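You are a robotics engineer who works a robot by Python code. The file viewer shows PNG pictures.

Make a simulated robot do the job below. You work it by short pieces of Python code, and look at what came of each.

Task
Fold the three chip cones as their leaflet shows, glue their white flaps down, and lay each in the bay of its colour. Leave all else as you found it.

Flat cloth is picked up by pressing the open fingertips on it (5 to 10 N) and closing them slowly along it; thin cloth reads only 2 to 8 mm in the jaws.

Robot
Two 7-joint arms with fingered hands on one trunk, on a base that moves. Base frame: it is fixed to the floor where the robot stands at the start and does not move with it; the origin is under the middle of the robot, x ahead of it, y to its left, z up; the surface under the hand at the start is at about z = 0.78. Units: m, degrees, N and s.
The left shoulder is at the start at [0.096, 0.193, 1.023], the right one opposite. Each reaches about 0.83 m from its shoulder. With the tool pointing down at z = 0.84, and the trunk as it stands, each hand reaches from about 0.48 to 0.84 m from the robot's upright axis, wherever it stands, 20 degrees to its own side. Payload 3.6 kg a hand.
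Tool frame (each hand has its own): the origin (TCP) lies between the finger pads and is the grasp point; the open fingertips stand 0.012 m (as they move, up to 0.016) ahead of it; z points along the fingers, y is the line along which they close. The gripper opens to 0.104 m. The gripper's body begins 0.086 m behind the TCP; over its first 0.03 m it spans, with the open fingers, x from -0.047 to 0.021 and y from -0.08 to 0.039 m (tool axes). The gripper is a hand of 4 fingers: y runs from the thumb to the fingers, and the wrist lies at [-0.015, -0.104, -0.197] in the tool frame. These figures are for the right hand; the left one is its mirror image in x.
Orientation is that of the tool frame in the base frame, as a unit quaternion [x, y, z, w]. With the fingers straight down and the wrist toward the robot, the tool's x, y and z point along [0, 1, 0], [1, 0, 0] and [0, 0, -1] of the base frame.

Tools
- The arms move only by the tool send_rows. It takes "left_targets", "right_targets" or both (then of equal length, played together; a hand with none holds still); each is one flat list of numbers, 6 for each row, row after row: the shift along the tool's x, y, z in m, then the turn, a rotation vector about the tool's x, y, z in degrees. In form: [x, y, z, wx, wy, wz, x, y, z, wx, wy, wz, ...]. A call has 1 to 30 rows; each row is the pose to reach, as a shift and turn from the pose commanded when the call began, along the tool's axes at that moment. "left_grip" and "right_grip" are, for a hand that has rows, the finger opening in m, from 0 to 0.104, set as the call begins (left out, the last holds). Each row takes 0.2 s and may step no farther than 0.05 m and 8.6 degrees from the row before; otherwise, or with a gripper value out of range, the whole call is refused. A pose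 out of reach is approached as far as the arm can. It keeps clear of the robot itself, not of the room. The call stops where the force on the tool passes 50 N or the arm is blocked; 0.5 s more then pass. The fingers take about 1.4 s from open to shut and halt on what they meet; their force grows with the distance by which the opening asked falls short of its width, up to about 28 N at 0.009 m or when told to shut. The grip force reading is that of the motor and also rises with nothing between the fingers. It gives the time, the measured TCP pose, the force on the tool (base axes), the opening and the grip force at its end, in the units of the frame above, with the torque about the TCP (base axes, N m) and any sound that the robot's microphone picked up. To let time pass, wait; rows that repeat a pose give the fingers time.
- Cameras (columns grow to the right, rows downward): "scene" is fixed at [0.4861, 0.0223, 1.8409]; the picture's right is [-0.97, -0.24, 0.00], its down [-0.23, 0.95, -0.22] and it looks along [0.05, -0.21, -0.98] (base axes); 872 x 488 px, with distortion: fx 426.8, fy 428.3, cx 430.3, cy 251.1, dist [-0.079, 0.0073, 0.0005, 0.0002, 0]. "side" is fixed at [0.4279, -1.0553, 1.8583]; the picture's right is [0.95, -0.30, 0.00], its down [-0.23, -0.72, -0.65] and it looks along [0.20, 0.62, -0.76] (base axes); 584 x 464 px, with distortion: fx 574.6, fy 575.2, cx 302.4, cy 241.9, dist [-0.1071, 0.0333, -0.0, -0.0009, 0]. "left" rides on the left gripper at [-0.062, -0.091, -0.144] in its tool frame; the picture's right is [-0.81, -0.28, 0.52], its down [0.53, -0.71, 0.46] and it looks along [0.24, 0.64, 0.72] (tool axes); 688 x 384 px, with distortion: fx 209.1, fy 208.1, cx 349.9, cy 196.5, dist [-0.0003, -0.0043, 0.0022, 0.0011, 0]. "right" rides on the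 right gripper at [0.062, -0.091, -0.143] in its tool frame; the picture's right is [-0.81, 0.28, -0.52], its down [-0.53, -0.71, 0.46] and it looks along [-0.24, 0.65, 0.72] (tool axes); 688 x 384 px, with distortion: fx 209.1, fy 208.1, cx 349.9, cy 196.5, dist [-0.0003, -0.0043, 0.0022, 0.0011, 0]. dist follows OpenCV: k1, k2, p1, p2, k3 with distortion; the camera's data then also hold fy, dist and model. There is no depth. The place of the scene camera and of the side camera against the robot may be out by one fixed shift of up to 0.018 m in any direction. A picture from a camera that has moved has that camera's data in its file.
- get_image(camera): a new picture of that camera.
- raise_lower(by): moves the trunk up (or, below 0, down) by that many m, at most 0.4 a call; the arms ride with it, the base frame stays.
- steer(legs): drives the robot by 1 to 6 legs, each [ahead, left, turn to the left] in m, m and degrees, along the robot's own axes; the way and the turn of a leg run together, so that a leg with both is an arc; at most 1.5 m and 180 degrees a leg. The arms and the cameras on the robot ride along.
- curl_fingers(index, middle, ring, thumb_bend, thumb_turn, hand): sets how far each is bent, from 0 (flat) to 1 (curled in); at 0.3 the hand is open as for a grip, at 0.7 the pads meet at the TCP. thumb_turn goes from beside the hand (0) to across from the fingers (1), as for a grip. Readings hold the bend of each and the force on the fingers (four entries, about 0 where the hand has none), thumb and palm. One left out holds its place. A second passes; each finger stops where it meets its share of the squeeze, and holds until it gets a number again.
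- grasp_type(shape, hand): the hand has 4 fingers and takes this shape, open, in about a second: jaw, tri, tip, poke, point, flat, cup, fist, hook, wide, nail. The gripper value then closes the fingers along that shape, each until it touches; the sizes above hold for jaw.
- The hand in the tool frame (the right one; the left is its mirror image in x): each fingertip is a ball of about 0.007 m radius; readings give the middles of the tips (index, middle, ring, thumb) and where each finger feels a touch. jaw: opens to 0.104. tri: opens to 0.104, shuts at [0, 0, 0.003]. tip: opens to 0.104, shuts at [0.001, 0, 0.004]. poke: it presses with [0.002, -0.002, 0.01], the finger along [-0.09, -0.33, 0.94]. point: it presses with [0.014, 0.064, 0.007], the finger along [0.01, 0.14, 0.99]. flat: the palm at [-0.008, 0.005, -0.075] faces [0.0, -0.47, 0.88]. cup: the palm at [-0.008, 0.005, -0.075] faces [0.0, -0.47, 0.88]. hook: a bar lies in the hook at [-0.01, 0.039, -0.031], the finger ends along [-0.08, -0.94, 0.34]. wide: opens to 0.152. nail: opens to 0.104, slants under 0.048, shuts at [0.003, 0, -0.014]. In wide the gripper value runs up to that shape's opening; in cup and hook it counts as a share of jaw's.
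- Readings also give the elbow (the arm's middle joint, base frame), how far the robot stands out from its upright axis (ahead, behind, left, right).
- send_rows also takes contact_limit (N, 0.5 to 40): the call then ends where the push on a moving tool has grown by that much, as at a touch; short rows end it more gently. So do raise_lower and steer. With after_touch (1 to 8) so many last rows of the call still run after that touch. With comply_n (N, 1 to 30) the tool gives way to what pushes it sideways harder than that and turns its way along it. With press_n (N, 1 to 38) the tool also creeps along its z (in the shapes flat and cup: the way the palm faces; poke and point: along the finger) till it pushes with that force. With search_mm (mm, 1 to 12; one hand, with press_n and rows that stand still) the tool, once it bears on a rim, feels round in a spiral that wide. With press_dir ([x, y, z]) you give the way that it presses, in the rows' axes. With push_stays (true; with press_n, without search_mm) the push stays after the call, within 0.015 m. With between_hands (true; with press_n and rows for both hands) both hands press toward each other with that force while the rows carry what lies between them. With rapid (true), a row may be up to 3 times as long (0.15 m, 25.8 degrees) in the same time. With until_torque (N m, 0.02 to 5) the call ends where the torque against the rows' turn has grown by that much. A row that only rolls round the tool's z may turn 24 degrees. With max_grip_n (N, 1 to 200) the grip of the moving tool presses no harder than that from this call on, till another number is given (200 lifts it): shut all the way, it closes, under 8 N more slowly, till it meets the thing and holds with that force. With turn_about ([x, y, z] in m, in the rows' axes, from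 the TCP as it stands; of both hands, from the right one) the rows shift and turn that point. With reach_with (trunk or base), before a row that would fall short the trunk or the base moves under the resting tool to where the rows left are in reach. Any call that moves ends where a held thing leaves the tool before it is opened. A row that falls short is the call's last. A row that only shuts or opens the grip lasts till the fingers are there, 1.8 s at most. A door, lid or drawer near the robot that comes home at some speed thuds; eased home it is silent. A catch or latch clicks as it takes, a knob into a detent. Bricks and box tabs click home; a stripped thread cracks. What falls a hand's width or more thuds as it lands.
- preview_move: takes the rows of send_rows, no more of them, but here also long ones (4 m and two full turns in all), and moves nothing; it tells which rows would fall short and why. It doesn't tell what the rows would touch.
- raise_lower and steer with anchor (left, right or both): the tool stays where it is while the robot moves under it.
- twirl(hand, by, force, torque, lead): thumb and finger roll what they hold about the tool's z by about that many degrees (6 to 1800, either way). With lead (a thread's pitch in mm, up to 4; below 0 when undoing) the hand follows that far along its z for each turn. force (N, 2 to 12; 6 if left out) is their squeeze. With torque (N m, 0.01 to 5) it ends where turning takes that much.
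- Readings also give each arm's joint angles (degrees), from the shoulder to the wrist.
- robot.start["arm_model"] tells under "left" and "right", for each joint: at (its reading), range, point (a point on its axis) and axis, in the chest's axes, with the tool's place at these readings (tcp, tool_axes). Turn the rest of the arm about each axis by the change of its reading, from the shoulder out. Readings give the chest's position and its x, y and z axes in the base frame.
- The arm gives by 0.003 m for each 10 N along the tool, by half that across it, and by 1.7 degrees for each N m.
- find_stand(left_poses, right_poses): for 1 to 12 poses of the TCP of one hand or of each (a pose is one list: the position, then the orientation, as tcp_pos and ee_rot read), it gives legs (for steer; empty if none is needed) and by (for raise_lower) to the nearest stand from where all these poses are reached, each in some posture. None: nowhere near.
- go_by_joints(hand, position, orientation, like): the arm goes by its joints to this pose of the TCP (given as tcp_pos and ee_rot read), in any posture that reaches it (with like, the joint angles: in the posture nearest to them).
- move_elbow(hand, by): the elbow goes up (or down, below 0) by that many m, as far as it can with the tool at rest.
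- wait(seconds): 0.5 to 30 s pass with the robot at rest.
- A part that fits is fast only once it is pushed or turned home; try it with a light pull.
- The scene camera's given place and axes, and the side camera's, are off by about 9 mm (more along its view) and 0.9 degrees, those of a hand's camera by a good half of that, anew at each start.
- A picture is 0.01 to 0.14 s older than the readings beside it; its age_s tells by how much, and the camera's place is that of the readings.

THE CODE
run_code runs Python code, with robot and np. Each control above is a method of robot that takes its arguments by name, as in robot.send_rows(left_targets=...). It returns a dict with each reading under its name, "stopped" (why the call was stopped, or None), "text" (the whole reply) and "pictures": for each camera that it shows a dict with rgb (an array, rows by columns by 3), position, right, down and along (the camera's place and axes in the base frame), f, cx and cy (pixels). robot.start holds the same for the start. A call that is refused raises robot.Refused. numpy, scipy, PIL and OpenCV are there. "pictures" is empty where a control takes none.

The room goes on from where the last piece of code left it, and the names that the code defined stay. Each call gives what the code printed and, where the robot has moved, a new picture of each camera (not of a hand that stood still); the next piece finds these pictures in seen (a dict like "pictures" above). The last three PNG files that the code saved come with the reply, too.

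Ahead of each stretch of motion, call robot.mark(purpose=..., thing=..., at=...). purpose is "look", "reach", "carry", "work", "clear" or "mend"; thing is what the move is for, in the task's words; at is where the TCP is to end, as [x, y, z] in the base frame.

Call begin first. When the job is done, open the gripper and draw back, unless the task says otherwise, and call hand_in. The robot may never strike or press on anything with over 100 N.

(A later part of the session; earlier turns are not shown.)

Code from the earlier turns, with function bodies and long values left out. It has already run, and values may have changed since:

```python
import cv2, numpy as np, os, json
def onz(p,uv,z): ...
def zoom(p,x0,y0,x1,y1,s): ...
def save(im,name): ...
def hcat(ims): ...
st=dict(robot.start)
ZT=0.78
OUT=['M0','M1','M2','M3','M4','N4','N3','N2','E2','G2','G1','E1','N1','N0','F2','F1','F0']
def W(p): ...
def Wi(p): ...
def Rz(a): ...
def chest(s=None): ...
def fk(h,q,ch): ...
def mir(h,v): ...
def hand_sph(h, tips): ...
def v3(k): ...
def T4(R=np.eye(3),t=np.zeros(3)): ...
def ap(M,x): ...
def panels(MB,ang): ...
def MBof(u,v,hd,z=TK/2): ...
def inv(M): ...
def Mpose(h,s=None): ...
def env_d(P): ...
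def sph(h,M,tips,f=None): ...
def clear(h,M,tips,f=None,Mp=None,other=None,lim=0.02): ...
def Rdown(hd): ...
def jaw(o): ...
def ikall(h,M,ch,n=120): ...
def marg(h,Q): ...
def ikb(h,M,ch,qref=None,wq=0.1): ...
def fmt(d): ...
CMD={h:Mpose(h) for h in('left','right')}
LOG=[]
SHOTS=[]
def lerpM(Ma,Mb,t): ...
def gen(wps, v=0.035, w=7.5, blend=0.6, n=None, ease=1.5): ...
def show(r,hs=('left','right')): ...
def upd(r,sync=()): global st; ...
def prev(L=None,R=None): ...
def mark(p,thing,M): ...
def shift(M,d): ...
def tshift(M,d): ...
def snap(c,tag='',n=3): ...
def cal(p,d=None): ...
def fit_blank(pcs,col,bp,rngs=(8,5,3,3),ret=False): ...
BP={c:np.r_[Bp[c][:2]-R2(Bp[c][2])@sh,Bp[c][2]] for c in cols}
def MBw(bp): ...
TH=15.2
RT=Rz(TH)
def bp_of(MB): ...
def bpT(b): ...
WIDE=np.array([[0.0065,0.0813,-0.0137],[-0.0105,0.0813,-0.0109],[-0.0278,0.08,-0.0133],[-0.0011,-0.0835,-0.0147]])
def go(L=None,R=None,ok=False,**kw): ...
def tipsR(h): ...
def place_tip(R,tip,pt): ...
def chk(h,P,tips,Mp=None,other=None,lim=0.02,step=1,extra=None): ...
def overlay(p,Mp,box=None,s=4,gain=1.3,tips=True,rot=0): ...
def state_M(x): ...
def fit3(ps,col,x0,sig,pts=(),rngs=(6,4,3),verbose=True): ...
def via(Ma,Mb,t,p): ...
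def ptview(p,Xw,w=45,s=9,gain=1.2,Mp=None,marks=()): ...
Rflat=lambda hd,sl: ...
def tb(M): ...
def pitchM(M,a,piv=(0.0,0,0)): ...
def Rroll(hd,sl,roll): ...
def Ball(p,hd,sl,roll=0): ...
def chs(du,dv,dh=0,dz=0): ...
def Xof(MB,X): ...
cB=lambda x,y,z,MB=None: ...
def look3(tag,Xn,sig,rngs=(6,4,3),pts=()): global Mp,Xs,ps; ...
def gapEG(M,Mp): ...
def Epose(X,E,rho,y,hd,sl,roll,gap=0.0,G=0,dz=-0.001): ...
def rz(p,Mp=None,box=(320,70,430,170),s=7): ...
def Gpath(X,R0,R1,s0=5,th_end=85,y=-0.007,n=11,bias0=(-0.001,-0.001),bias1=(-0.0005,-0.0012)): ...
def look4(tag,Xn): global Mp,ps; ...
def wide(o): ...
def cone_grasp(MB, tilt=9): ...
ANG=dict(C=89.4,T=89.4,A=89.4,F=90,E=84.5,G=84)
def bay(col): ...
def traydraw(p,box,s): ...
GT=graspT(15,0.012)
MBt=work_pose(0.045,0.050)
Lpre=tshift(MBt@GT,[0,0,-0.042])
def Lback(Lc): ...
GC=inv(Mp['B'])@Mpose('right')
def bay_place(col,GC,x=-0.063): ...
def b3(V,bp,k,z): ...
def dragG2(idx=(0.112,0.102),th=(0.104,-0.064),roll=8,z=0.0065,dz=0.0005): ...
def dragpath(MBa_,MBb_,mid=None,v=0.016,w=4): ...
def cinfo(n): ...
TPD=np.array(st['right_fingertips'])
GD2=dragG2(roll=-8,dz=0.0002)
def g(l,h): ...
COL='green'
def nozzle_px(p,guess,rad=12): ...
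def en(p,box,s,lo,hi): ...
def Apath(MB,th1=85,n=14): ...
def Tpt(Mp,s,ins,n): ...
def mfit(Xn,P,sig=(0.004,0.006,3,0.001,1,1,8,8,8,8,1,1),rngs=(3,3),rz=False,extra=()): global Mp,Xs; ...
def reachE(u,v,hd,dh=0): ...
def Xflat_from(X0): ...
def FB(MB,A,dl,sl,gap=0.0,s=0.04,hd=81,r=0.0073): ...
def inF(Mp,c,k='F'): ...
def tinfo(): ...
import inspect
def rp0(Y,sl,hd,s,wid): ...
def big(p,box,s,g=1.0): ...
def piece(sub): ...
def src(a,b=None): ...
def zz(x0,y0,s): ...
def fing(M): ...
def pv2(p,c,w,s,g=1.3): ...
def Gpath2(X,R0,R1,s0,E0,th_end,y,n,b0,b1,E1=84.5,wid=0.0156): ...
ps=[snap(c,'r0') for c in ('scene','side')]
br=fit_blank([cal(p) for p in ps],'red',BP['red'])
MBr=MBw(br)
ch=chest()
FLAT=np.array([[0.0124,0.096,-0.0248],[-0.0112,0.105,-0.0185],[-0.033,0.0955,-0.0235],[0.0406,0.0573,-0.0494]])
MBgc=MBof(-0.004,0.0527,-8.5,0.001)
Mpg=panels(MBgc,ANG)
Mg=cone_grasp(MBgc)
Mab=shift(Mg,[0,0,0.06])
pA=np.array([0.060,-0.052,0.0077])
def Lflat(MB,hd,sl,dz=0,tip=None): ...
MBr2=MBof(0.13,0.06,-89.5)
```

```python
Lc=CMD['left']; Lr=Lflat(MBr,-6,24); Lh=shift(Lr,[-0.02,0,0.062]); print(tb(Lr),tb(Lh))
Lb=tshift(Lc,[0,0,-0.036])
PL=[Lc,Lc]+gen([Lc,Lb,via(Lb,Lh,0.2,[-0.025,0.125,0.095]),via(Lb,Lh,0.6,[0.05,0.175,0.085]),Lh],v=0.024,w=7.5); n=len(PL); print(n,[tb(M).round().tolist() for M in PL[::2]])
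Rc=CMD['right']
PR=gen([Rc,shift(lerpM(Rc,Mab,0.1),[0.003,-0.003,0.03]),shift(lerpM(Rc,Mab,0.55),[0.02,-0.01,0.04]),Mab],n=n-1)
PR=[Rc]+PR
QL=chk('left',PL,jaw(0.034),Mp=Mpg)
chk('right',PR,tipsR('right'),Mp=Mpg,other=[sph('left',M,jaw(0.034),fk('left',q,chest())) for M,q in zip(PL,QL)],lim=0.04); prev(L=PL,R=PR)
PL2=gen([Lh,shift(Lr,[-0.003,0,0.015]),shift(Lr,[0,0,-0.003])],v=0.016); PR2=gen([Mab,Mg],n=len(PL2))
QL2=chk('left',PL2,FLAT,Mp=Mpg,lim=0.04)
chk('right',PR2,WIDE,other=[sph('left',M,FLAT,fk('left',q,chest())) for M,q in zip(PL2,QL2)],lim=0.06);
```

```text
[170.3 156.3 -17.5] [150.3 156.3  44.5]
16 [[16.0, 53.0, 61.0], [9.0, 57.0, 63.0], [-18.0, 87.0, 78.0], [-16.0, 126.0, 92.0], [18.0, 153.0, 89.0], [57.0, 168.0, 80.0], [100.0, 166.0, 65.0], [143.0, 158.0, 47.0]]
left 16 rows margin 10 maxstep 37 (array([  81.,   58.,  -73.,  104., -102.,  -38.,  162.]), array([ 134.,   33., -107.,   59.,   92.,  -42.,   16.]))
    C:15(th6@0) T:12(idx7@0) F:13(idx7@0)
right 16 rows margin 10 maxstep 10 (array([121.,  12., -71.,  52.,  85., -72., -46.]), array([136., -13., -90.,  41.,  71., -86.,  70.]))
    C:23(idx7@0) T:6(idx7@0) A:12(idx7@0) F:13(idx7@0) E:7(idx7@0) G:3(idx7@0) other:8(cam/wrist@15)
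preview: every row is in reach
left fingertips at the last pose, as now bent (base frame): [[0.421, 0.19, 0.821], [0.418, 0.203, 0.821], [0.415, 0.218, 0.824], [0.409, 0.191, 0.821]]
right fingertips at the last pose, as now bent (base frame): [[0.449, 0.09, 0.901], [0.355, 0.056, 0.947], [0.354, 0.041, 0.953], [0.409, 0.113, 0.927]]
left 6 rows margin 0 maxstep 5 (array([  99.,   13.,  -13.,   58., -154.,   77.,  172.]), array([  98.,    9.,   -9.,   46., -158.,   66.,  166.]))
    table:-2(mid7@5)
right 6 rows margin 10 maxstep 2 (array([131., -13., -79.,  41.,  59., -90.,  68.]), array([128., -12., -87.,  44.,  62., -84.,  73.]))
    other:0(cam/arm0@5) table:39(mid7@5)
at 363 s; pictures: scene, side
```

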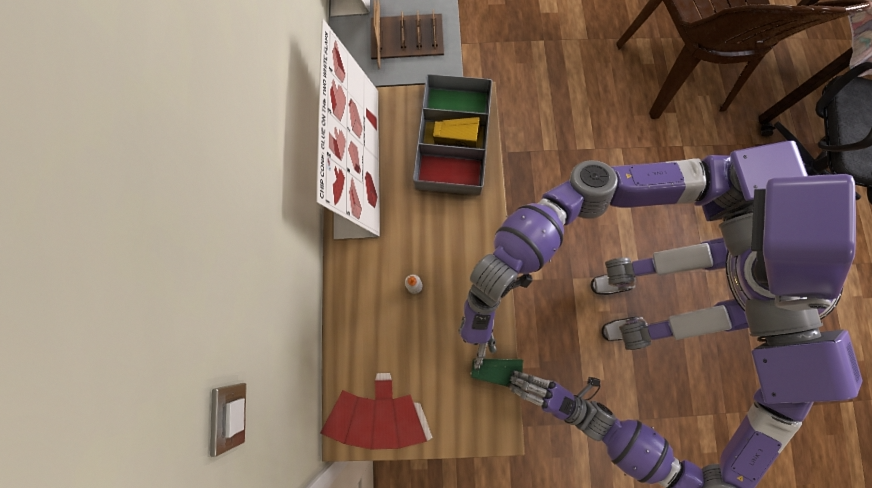

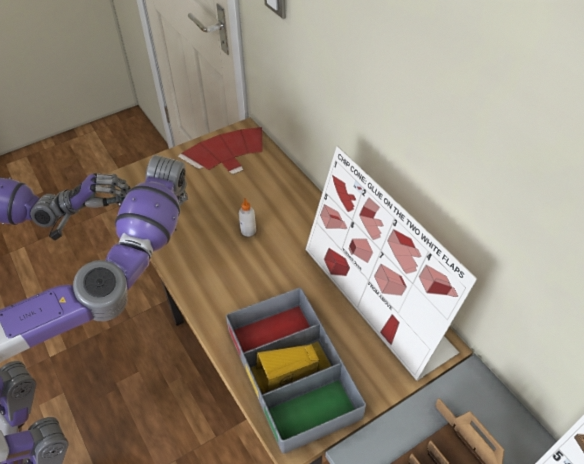

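```python
print([j['range'] for j in robot.start['arm_model']['left']['joints']] if 'joints' in robot.start['arm_model']['left'] else robot.start['arm_model']['left'].keys())
for i in (87,88,89,90): print(i,LOG[i].get('left_joint angles'),tb(Mpose('left',LOG[i])) if 'left_tcp_pos' in LOG[i] else '')
FL=mir('left',FLAT)
def Lfl(MB,hd,sl,roll,dz=0):
    R=Rroll(hd,sl,roll); i=np.argmin((FL[:3]@R.T)[:,2]); return shift(place_tip(R,FL[i],ap(MB,pA)),[0,0,dz]),i
def brm(M):
    Q=ikall('left',M,ch)
    if not len(Q): return -1,None
    Q=Q[(Q[:,4]<-20)&(Q[:,6]>60)]
    if not len(Q): return -2,None
    m=marg('left',Q); return round(float(m.max())),Q[m.argmax()].round().astype(int).tolist()
for hd in (15,0):
  for sl in (14,22):
    for roll in (-30,-15,0,15,30):
        (M1,i),(M2,_)=Lfl(MBr,hd,sl,roll),Lfl(MBr2,hd-10,sl,roll)
        z=(Wi(ap(M1,FL))[:,2]*1e3).round().tolist()
        print(hd,sl,roll,i,z,brm(M1),brm(M2))
```

```text
dict_keys(['at', 'range', 'point', 'axis', 'slides', 'tcp', 'tool_axes'])
87 [35.0, 5.0, 7.3, 134.7, 16.8, -81.3, 171.0] [-65.2 139.3  -0.9]
88 [35.0, 5.0, 7.3, 134.7, 16.8, -81.3, 171.0] [-65.3 139.3  -1. ]
89 [35.0, 5.0, 7.3, 134.7, 16.8, -81.3, 171.0] [-66.7 139.2  -0.8]
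90 [35.0, 4.9, 7.3, 134.7, 16.8, -81.3, 171.0] [-66.4 138.9  -0.6]
15 14 -30 2 [32.0, 16.0, 8.0, 59.0] (-2, None) (-2, None)
15 14 -15 2 [21.0, 11.0, 8.0, 43.0] (-2, None) (-2, None)
15 14 0 1 [12.0, 8.0, 11.0, 27.0] (-2, None) (-2, None)
15 14 15 0 [8.0, 10.0, 18.0, 16.0] (-2, None) (-2, None)
15 14 30 0 [8.0, 16.0, 29.0, 9.0] (-2, None) (-2, None)
15 22 -30 2 [31.0, 14.0, 8.0, 64.0] (-2, None) (-2, None)
15 22 -15 2 [20.0, 10.0, 8.0, 48.0] (-2, None) (-2, None)
15 22 0 1 [14.0, 8.0, 12.0, 34.0] (-2, None) (-2, None)
15 22 15 0 [8.0, 9.0, 18.0, 22.0] (-2, None) (-2, None)
15 22 30 0 [8.0, 14.0, 28.0, 15.0] (-2, None) (-2, None)
0 14 -30 2 [32.0, 16.0, 8.0, 59.0] (-2, None) (-2, None)
0 14 -15 2 [21.0, 11.0, 8.0, 43.0] (-2, None) (-2, None)
0 14 0 1 [12.0, 8.0, 11.0, 27.0] (-2, None) (-2, None)
0 14 15 0 [8.0, 10.0, 18.0, 16.0] (1, [92, 14, -20, 53, -163, 52, 171]) (-2, None)
0 14 30 0 [8.0, 16.0, 29.0, 9.0] (-2, None) (-2, None)
0 22 -30 2 [31.0, 14.0, 8.0, 64.0] (-2, None) (-2, None)
0 22 -15 2 [20.0, 10.0, 8.0, 48.0] (-2, None) (-2, None)
0 22 0 1 [14.0, 8.0, 12.0, 34.0] (-2, None) (-2, None)
0 22 15 0 [8.0, 9.0, 18.0, 22.0] (3, [99, 12, -21, 44, -161, 60, 168]) (-2, None)
0 22 30 0 [8.0, 14.0, 28.0, 15.0] (4, [101, 16, -36, 46, -160, 58, 167]) (-2, None)
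at 363 s; pictures: none, as the robot has not moved
```

```python
def baseM(u=None,v=None,hd=None):
    if u is None: x,y,a=st['robot x, y, heading']; return T4(Rz(a),[x,y,0])
    p=W([u,v,0]); return T4(Rz(TH+hd),[p[0],p[1],0])
def chest_for(u,v,hd):
    D=baseM(u,v,hd)@inv(baseM()); p,R=chest(); return ap(D,p),D[:3,:3]@R
x,y,a=st['robot x, y, heading']; print(Wi([x,y,ZT]).round(4),a-TH,[ (k,st[k]) for k in st if 'stand' in k or 'trunk' in k])
midr=[shift(MBr,[-0.05,-0.02,0])]
MBs=dragpath(MBr,MBt,midr); print(len(MBs),[tuple(bpT(bp_of(m))) for m in MBs[::4]])
for S in ((-0.40,-0.10,7.3),(-0.37,-0.145,7.3),(-0.37,-0.10,7.3),(-0.37,-0.06,7.3),(-0.34,-0.145,7.3),(-0.40,-0.06,15),(-0.40,-0.10,20),(-0.37,-0.12,20),(-0.42,-0.02,7.3)):
    c=chest_for(*S); print(S,[round(float(ikb('right',m@GD2,c)[1])) for m in MBs[::3]+[MBs[-1]]],round(float(ikb('right',shift(MBr@GD2,[0,0,0.04]),c)[1])),'bay',round(float(ikb('right',bay_place('green',GC,-0.0645),c)[1])))
c=chest(); print('S1',[round(float(ikb('right',m@GD2,c)[1])) for m in MBs[::3]+[MBs[-1]]],'bay',round(float(ikb('right',bay_place('green',GC,-0.0645),c)[1])),round(float(ikb('right',shift(bay_place('green',GC,-0.0645),[0,0,0.072]),c)[1])))
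```

```text
[-0.5755 -0.1436  0.    ] 7.100000000000001 [('trunk travel left (down, up)', [-0.247, 0.289]), ('stands out', [0.726, 0.292, 0.513, 0.311])]
30 [(np.float64(322.9), np.float64(215.8), np.float64(-89.5)), (np.float64(268.3), np.float64(196.2), np.float64(-87.0)), (np.float64(201.3), np.float64(177.7), np.float64(-72.1)), (np.float64(137.5), np.float64(152.3), np.float64(-56.2)), (np.float64(79.5), np.float64(120.9), np.float64(-40.4)), (np.float64(28.8), np.float64(85.3), np.float64(-24.5)), (np.float64(-13.9), np.float64(47.6), np.float64(-8.7)), (np.float64(-45.2), np.float64(13.7), np.float64(5.6))]
(-0.4, -0.1, 7.3) [-1, -1, 13, 23, 26, 32, 37, 40, 40, 37, 36] -1 bay 31
(-0.37, -0.145, 7.3) [-1, -1, 6, 16, 23, 25, 30, 33, 36, 38, 37] -1 bay 28
(-0.37, -0.1, 7.3) [-1, 4, 17, 25, 28, 34, 38, 38, 34, 31, 30] -1 bay 30
(-0.37, -0.06, 7.3) [-1, 17, 25, 26, 30, 34, 37, 32, 28, 26, 25] -1 bay 31
(-0.34, -0.145, 7.3) [-1, -1, 10, 18, 24, 26, 30, 34, 35, 32, 31] -1 bay 27
(-0.4, -0.06, 15) [-1, 25, 27, 27, 30, 34, 36, 31, 28, 25, 24] -1 bay 32
(-0.4, -0.1, 20) [-1, 25, 27, 25, 29, 33, 37, 32, 28, 25, 25] -1 bay 30
(-0.37, -0.12, 20) [14, 25, 27, 26, 25, 30, 34, 29, 25, 22, 22] 13 bay 27
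(-0.42, -0.02, 7.3) [-1, 17, 25, 32, 35, 39, 42, 38, 35, 32, 32] -1 bay 36
S1 [-1, -1, -1, -1, -1, -1, -1, -1, 20, 24, 25] bay 28 18
at 363 s; pictures: none, as the robot has not moved
```

```python
pc=cal(ps[0]); pd_=cal(ps[1])
for nm,uv in dict(lfoot=(602,332),rfoot=(591,286)).items():
    print(nm,[Wi(np.ravel(onz(pc,np.array([uv],float),z))).round(3).tolist() for z in(0.05,0.12)])
print('leg',[Wi(np.ravel(onz(pd_,np.array([(180,322)],float),z))).round(3).tolist() for z in(0.0,)], 'start',Wi([0,0,ZT]).round(3))
seenb=set()
for l in LOG:
    if 'robot x, y, heading' in l:
        x,y,a=l['robot x, y, heading']; k=tuple(Wi([x,y,ZT])[:2].round(2))+(round(a-TH),)
        if k not in seenb: seenb.add(k); print(l['time_s'],k)
for S in ((-0.35,-0.04,7.1),(-0.36,-0.03,7.1),(-0.37,-0.02,7.1),(-0.35,-0.06,7.1),(-0.34,-0.06,7.1),(-0.36,-0.05,10)):
    c=chest_for(*S); D=baseM(-0.57,-0.145,7.3)@inv(baseM(*S)); print(S,round(float(ikb('right',MBr@GD2,c)[1])),round(float(ikb('right',shift(MBr@GD2,[0,0,0.04]),c)[1])),bpT(bp_of(D@MBr)))
save(hcat([zoom(ps[1],100,150,260,400,3),zoom(SHOTS[0],*(400,200,700,488),2)]),'a.png')
```

```text
lfoot [[-0.488, -0.035, -0.73], [-0.462, -0.035, -0.66]]
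rfoot [[-0.462, -0.228, -0.73], [-0.437, -0.22, -0.66]]
leg [[0.09, 0.204, -0.78]] start [-0.299  0.08   0.   ]
1.8 (np.float64(-0.3), np.float64(0.08), -15)
10.6 (np.float64(-0.58), np.float64(-0.14), 7)
(-0.35, -0.04, 7.1) 13 14 [105.  114.4 -89.3]
(-0.36, -0.03, 7.1) 13 14 [115.  104.4 -89.3]
(-0.37, -0.02, 7.1) 14 14 [125.   94.4 -89.3]
(-0.35, -0.06, 7.1) 6 7 [104.9 134.4 -89.3]
(-0.34, -0.06, 7.1) 9 10 [ 94.9 134.3 -89.3]
(-0.36, -0.05, 10) 14 15 [127.7  89.4 -92.2]
at 363 s; pictures: a.png
```

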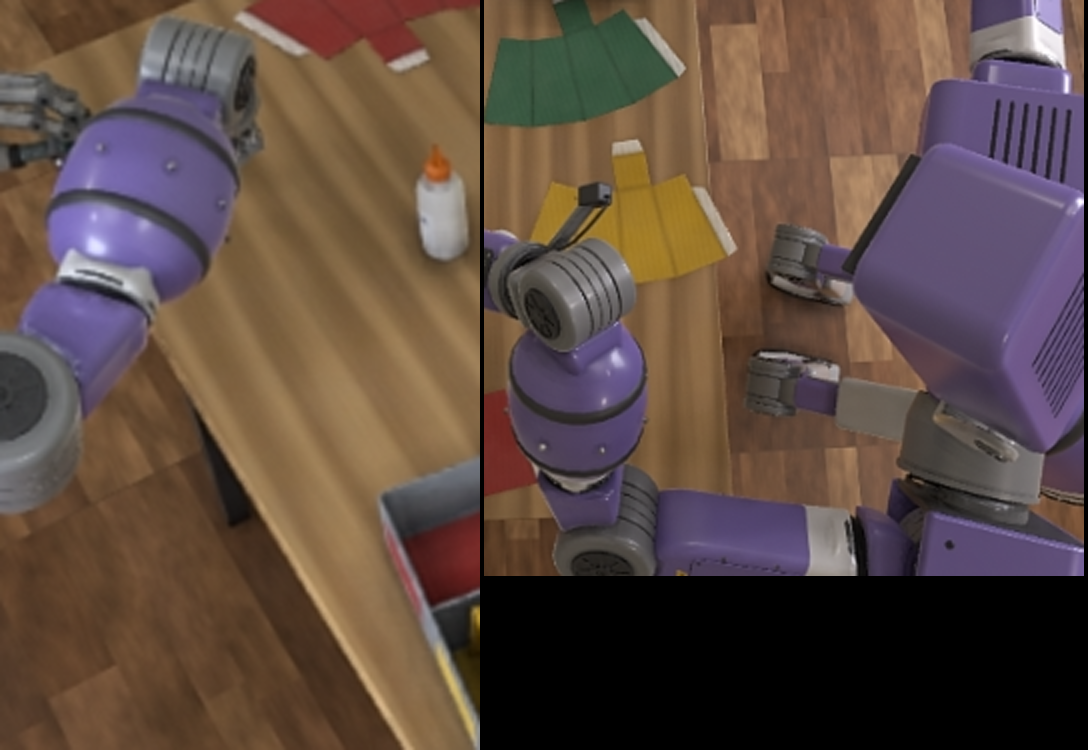

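```python
Lwait=shift(Lpre,[0.0,0.045,0.085]); print(tb(Lwait))
Lc=CMD['left']; Lb=tshift(Lc,[0,0,-0.035])
Ro=lambda C,T: panels(MBt,dict(C=C,T=T))['T'][:3,:3]@GT[:3,:3]
wl=[Lc,Lb,T4(Ro(80,45),W([-0.040,0.105,0.082])),T4(Ro(55,10),W([-0.056,0.145,0.088])),Lwait]
PL=[Lc,Lc]+gen(wl,v=0.02,w=8); n=len(PL); print(n,[tb(M).round().tolist() for M in PL[::3]])
Rc=CMD['right']
PR=gen([Rc,shift(lerpM(Rc,Mab,0.1),[0.003,-0.003,0.03]),shift(lerpM(Rc,Mab,0.55),[0.02,-0.01,0.04]),Mab],n=n-5)
PR=[Rc]*2+PR+[PR[-1]]*3
QL=chk('left',PL,jaw(0.034),Mp=Mpg)
chk('right',PR,tipsR('right'),Mp=Mpg,other=[sph('left',M,jaw(0.034),fk('left',q,chest())) for M,q in zip(PL,QL)],lim=0.06); prev(L=PL,R=PR)
SL=sph('left',Lwait,jaw(0.034),fk('left',QL[-1],chest()))
chk('right',gen([Mab,Mg],v=0.02),WIDE,other=SL,lim=0.08)
D12=baseM(-0.36,-0.03,7.1)@inv(baseM()); C2=ap(D12,SL[0]); print({k:round(float((d-SL[1]).min())*1e3) for k,d in env_d(C2).items()})
c2=chest_for(-0.36,-0.03,7.1); q,m=ikb('right',MBr@GD2,c2); print(q.round(),fmt(clear('right',MBr@GD2,TPD,fk('right',q,c2),other=(C2,SL[1]),lim=0.12)))
```

```text
[-64.1 184.5  85.7]
29 [[16.0, 53.0, 61.0], [-6.0, 65.0, 68.0], [-22.0, 80.0, 74.0], [-32.0, 94.0, 78.0], [-40.0, 108.0, 82.0], [-47.0, 123.0, 85.0], [-53.0, 139.0, 87.0], [-58.0, 154.0, 87.0], [-61.0, 168.0, 87.0], [-64.0, 183.0, 86.0]]
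left 29 rows margin 3 maxstep 7 (array([  77.,   57.,  -68.,  104., -104.,  -36.,  163.]), array([  53.,    2.,   20.,  137.,   22., -104.,  164.]))
    C:15(th6@0) T:12(idx7@0) F:13(idx7@0)
right 29 rows margin 10 maxstep 6 (array([121.,  12., -71.,  52.,  85., -72., -46.]), array([136., -13., -90.,  41.,  71., -86.,  70.]))
    table:52(idx7@0) B:50(idx7@0) C:23(idx7@0) T:6(idx7@0) A:12(idx7@0) F:13(idx7@0) E:7(idx7@0) G:3(idx7@0) other:54(th8/idx7@0)
preview: every row is in reach
left fingertips at the last pose, as now bent (base frame): [[0.203, 0.163, 0.859], [0.205, 0.15, 0.859], [0.206, 0.134, 0.86], [0.203, 0.16, 0.87]]
right fingertips at the last pose, as now bent (base frame): [[0.449, 0.09, 0.901], [0.355, 0.056, 0.947], [0.354, 0.041, 0.953], [0.409, 0.113, 0.927]]
right 5 rows margin 10 maxstep 2 (array([131., -13., -79.,  41.,  59., -90.,  68.]), array([127., -12., -84.,  44.,  59., -85.,  72.]))
    table:39(mid7@4)
{'table': 43, 'wall': 320, 'tray': 594, 'leaflet': 588, 'bottle': 422}
[121. -10. -91.  37.  50. -74.  63.] table:0(idx7) wall:24(mid7)
at 363 s; pictures: scene, side
```

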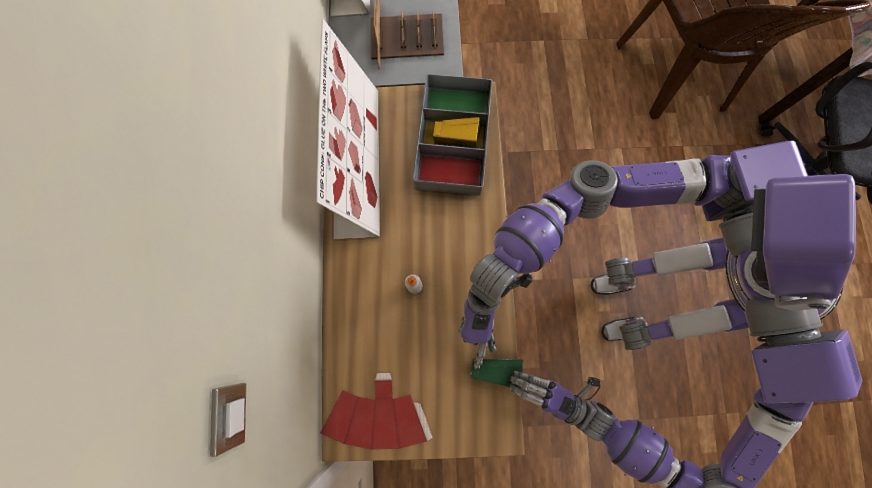

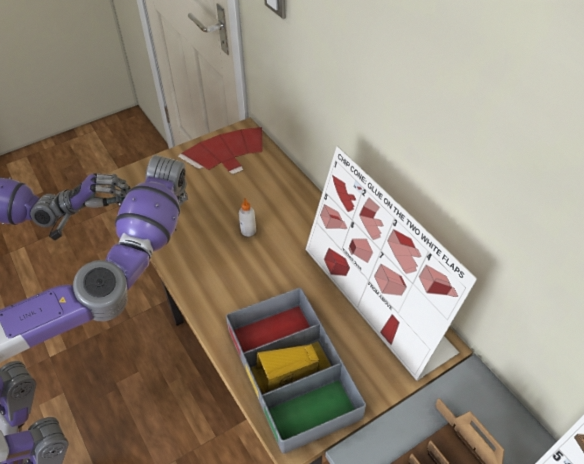

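```python
Lwait=shift(Lpre,[0.025,0.055,0.08]); wl=[Lc,Lb,T4(Ro(80,45),W([-0.034,0.112,0.082])),T4(Ro(55,10),W([-0.038,0.155,0.084])),Lwait]
PL=[Lc,Lc]+gen(wl,v=0.02,w=8); assert len(PL)==len(PR)
QL=chk('left',PL,jaw(0.034),Mp=Mpg)
mark('reach','green chip cone',Mg)
r=go(L=PL,R=PR,left_grip=0.034)
r=upd(robot.grasp_type(shape='wide',hand='right')); show(r,['right']); print(st['right_fingertips'])
ps=[snap(c,'gcone',2) for c in('scene','side','right')]
Xn=np.array([-0.004,0.0527,-8.5,0.001,0,0,89.4,89.4,89.4,90,84.5,86])
Xs=fit3(ps,COL,Xn,(.004,.004,3,.0005,.3,.3,2,2,2,1,1,1),rngs=(5,4,3)); Mp=state_M(Xs)
c=ap(Mp['B'],[0.06,0,0.03]); save(np.vstack([hcat([ptview(ps[0],c,40,10),ptview(ps[1],c,40,10)]),hcat([ptview(ps[0],c,40,10,Mp=Mp),ptview(ps[1],c,40,10,Mp=Mp)])]),'a.png'); save(overlay(ps[2],Mp,None,2),'c.png')
```

```text
left 29 rows margin 8 maxstep 6 (array([  77.,   57.,  -68.,  104., -104.,  -36.,  163.]), array([  57.,   -2.,   22.,  131.,   18., -102.,  157.]))
    C:15(th6@0) T:12(idx7@0) F:13(idx7@0)
t 371.4 stopped: None
 left: uvz [-37.9 193.2  79.7] err [ 1.2 -1.2 -1. ] 0.1deg F [-0.9  0.2 -0.3] open 0.0333 grip 0.0 ff [0.0, 0.0, 0.1, 0.0, 0.1, 0.0] q [54, 6, 18, 131, 23, -99, 166] el [-391.  110.  -48.]
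 right: uvz [ 58.2  53.7 108.3] err [-0.9 -0.2  0.3] 0.7deg F [-0.2 -0.   0.8] open 0.0395 grip 0.0 ff [0.1, 0.0, 0.0, 0.1, 0.0, 0.0] q [133, -12, -83, 44, 64, -89, 70] el [-171. -197.  276.]
  left joints allow a turn about the tool's z of: [280.0, -30.0] | right joints allow a turn about the tool's z of: [10.0, -80.0]
t 372.3 stopped: None
 right: uvz [ 58.3  53.6 108.2] err [-0.8 -0.3  0.2] 0.7deg F [-0.8  0.5  0.1] open 0.1334 grip 0.1 ff [0.0, 0.0, 0.1, 0.0, 0.1, 0.1] q [133, -12, -83, 44, 64, -89, 70] el [-171. -197.  276.]
[[0.0071, 0.0814, -0.0148], [-0.0104, 0.0804, -0.0113], [-0.0272, 0.074, -0.0109], [0.0095, -0.0744, -0.007]]
fit n 222 u,v,z mm [-2.2 55.4  0.9] hd,pitch,roll [-9.3 -0.  -0. ] {'C': 89.0, 'T': 87.5, 'A': 89.6, 'F': 90.0, 'E': 84.5, 'G': 86.0}
box (np.int64(456), np.int64(331), np.int64(536), np.int64(411))
box (np.int64(104), np.int64(160), np.int64(184), np.int64(240))
box (np.int64(456), np.int64(331), np.int64(536), np.int64(411))
box (np.int64(104), np.int64(160), np.int64(184), np.int64(240))
at 373 s; pictures: scene, right, left, side, a.png, c.png
```

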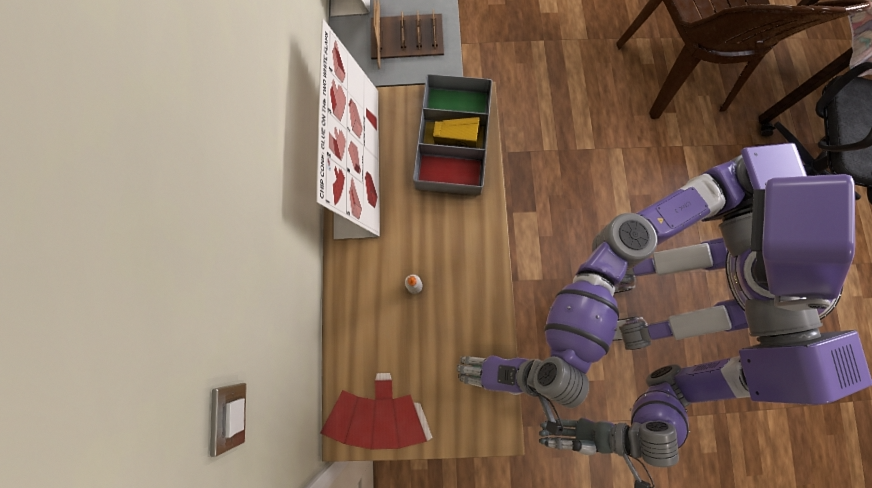

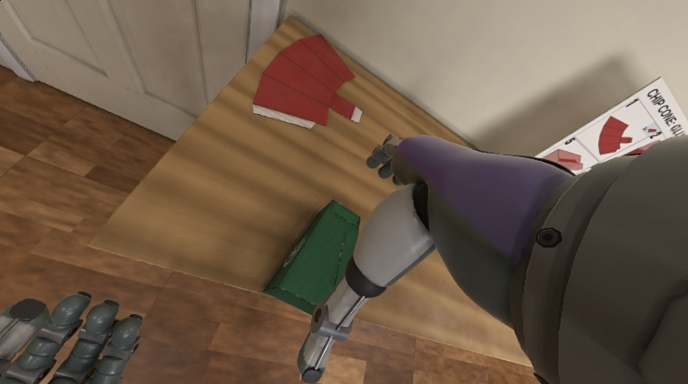

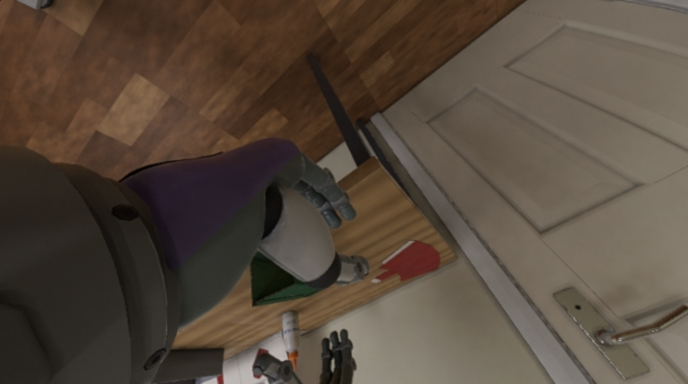

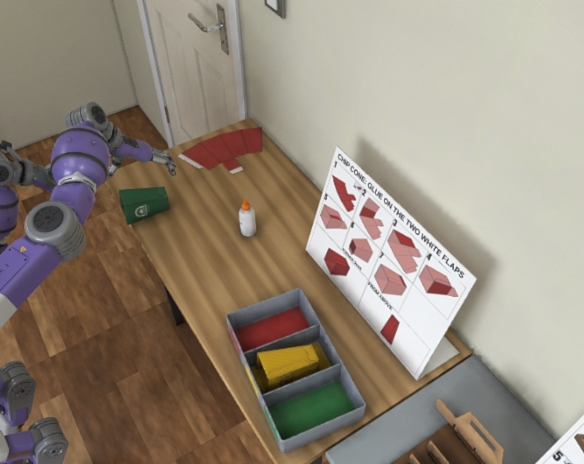

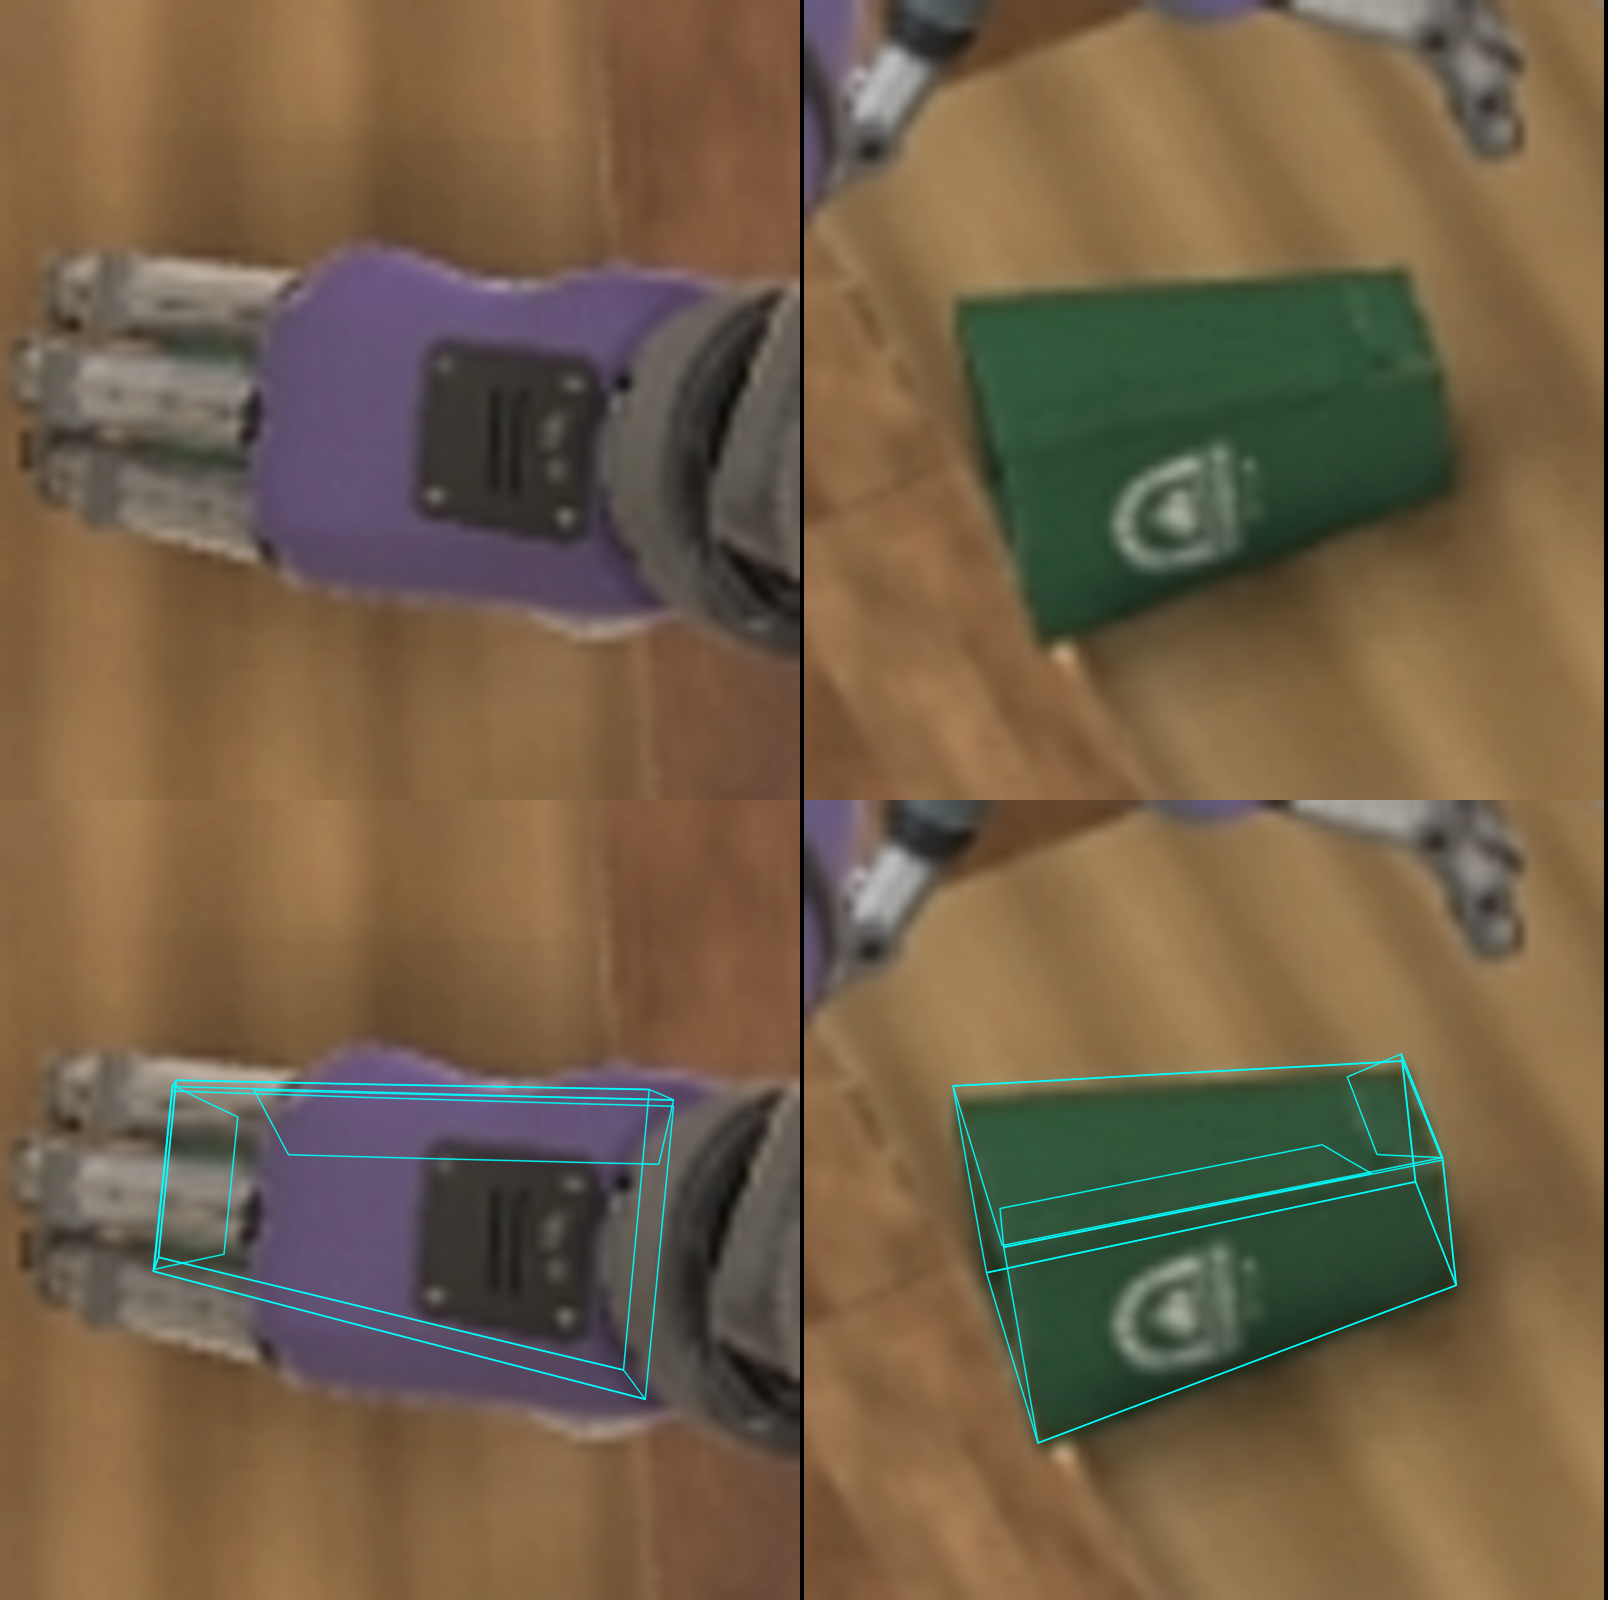

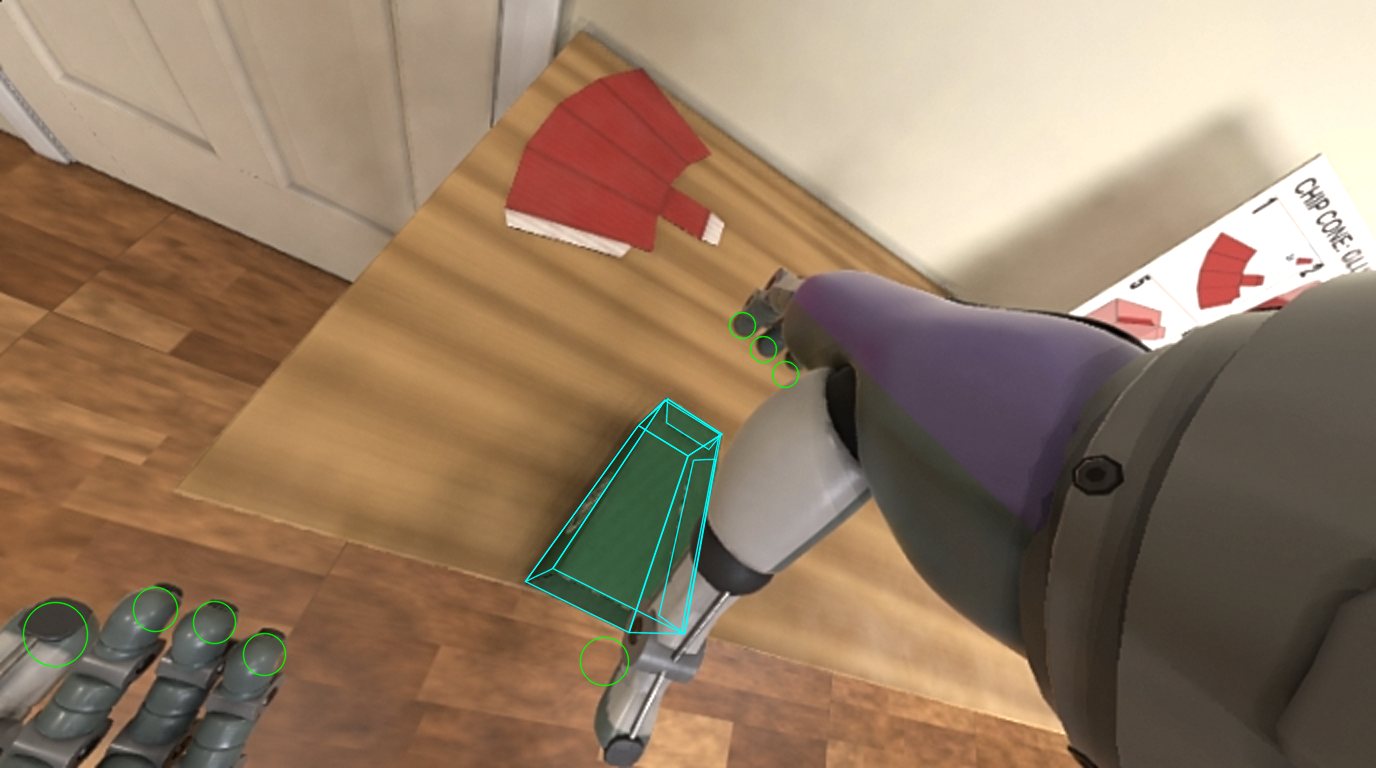

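```python
MBy=MBof(-0.0040,0.0535,-8.8,0.001); Mg=cone_grasp(MBy)
P=gen([CMD['right'],Mg],v=0.016)
mark('reach','green chip cone',Mg)
r=go(R=P,right_grip=0.136)
print((ap(inv(MBy)@Mpose('right'),st['right_fingertips'])*1e3).round(1))
r=go(R=[Mg]*5,right_grip=0.095,max_grip_n=4)
print((ap(inv(MBy)@Mpose('right'),st['right_fingertips'])*1e3).round(1))
ps=[snap(c,'gconegrip',2) for c in('scene','side','right')]
Xn=np.array([-0.008,0.0535,-8.8,0.002,0.5,0,89.4,89.4,89.4,90,84.5,86])
Xs=fit3(ps,COL,Xn,(.003,.002,2,.002,2,2,.5,.5,.5,.5,.5,.5),rngs=(5,4,3)); Mp=state_M(Xs)
save(hcat([ptview(ps[1],c,50,8),ptview(ps[1],c,50,8,Mp=Mp)]),'a.png'); save(overlay(ps[2],Mp,None,2),'c.png')
print(GC.round(4)); print((inv(Mp['B'])@Mpose('right')).round(4))
```

```text
t 374.2 stopped: None
 right: uvz [59.5 53.  50. ] err [ 0.5 -1.4  2. ] 0.6deg F [-0.9 -0.3  0.4] open 0.1358 grip 0.1 ff [0.0, 0.0, 0.0, 0.1, 0.0, 0.1] q [127, -11, -85, 47, 59, -85, 74] el [-166. -198.  244.]
  right joints allow a turn about the tool's z of: [10.0, -90.0]
[[137.6  15.7  44.1]
 [137.8  -2.6  44.7]
 [139.9 -18.1  46.5]
 [-10.2  10.2  68. ]]
t 375.8 stopped: None
 right: uvz [58.  52.3 50.1] err [-1.  -2.1  2.1] 0.8deg F [-0.4  0.5  4.1] open 0.1115 grip 4.2 ff [5.8, 1.6, 1.1, 0.1, 9.3, 0.0] q [127, -11, -85, 47, 59, -85, 74] el [-166. -198.  244.]
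  left_mean force: [0.17, -0.04, 0.28] | right_mean force: [0.07, 0.12, 1.96] | right_touch: [[0.0058, 0.0534, -0.0012], [-0.0102, 0.0549, 0.0037], [-0.0276, 0.0543, 0.0002], [0.0009, -0.0603, -0.01]] | right joints allow a turn about the tool's z of: [10.0, -90.0]
[[121.8  14.6  38.6]
 [120.1  -2.   36.1]
 [120.7 -19.2  39.2]
 [ -3.8   9.2  60.7]]
fit n 184 u,v,z mm [-9.  56.   0.5] hd,pitch,roll [-9.1 -0.3 -1.4] {'C': 89.4, 'T': 89.4, 'A': 89.4, 'F': 90.0, 'E': 84.5, 'G': 86.0}
box (np.int64(94), np.int64(150), np.int64(194), np.int64(250))
box (np.int64(94), np.int64(150), np.int64(194), np.int64(250))
[[ 0.0001  0.9892 -0.1468  0.066 ]
 [ 0.9999  0.0023  0.0161  0.007 ]
 [ 0.0162 -0.1468 -0.989   0.0467]
 [ 0.      0.      0.      1.    ]]
[[-0.0036  0.9882 -0.153   0.067 ]
 [ 0.9994  0.0088  0.0337  0.0057]
 [ 0.0347 -0.1528 -0.9876  0.0494]
 [ 0.      0.      0.      1.    ]]
at 376 s; pictures: scene, right, left, side, a.png, c.png
```

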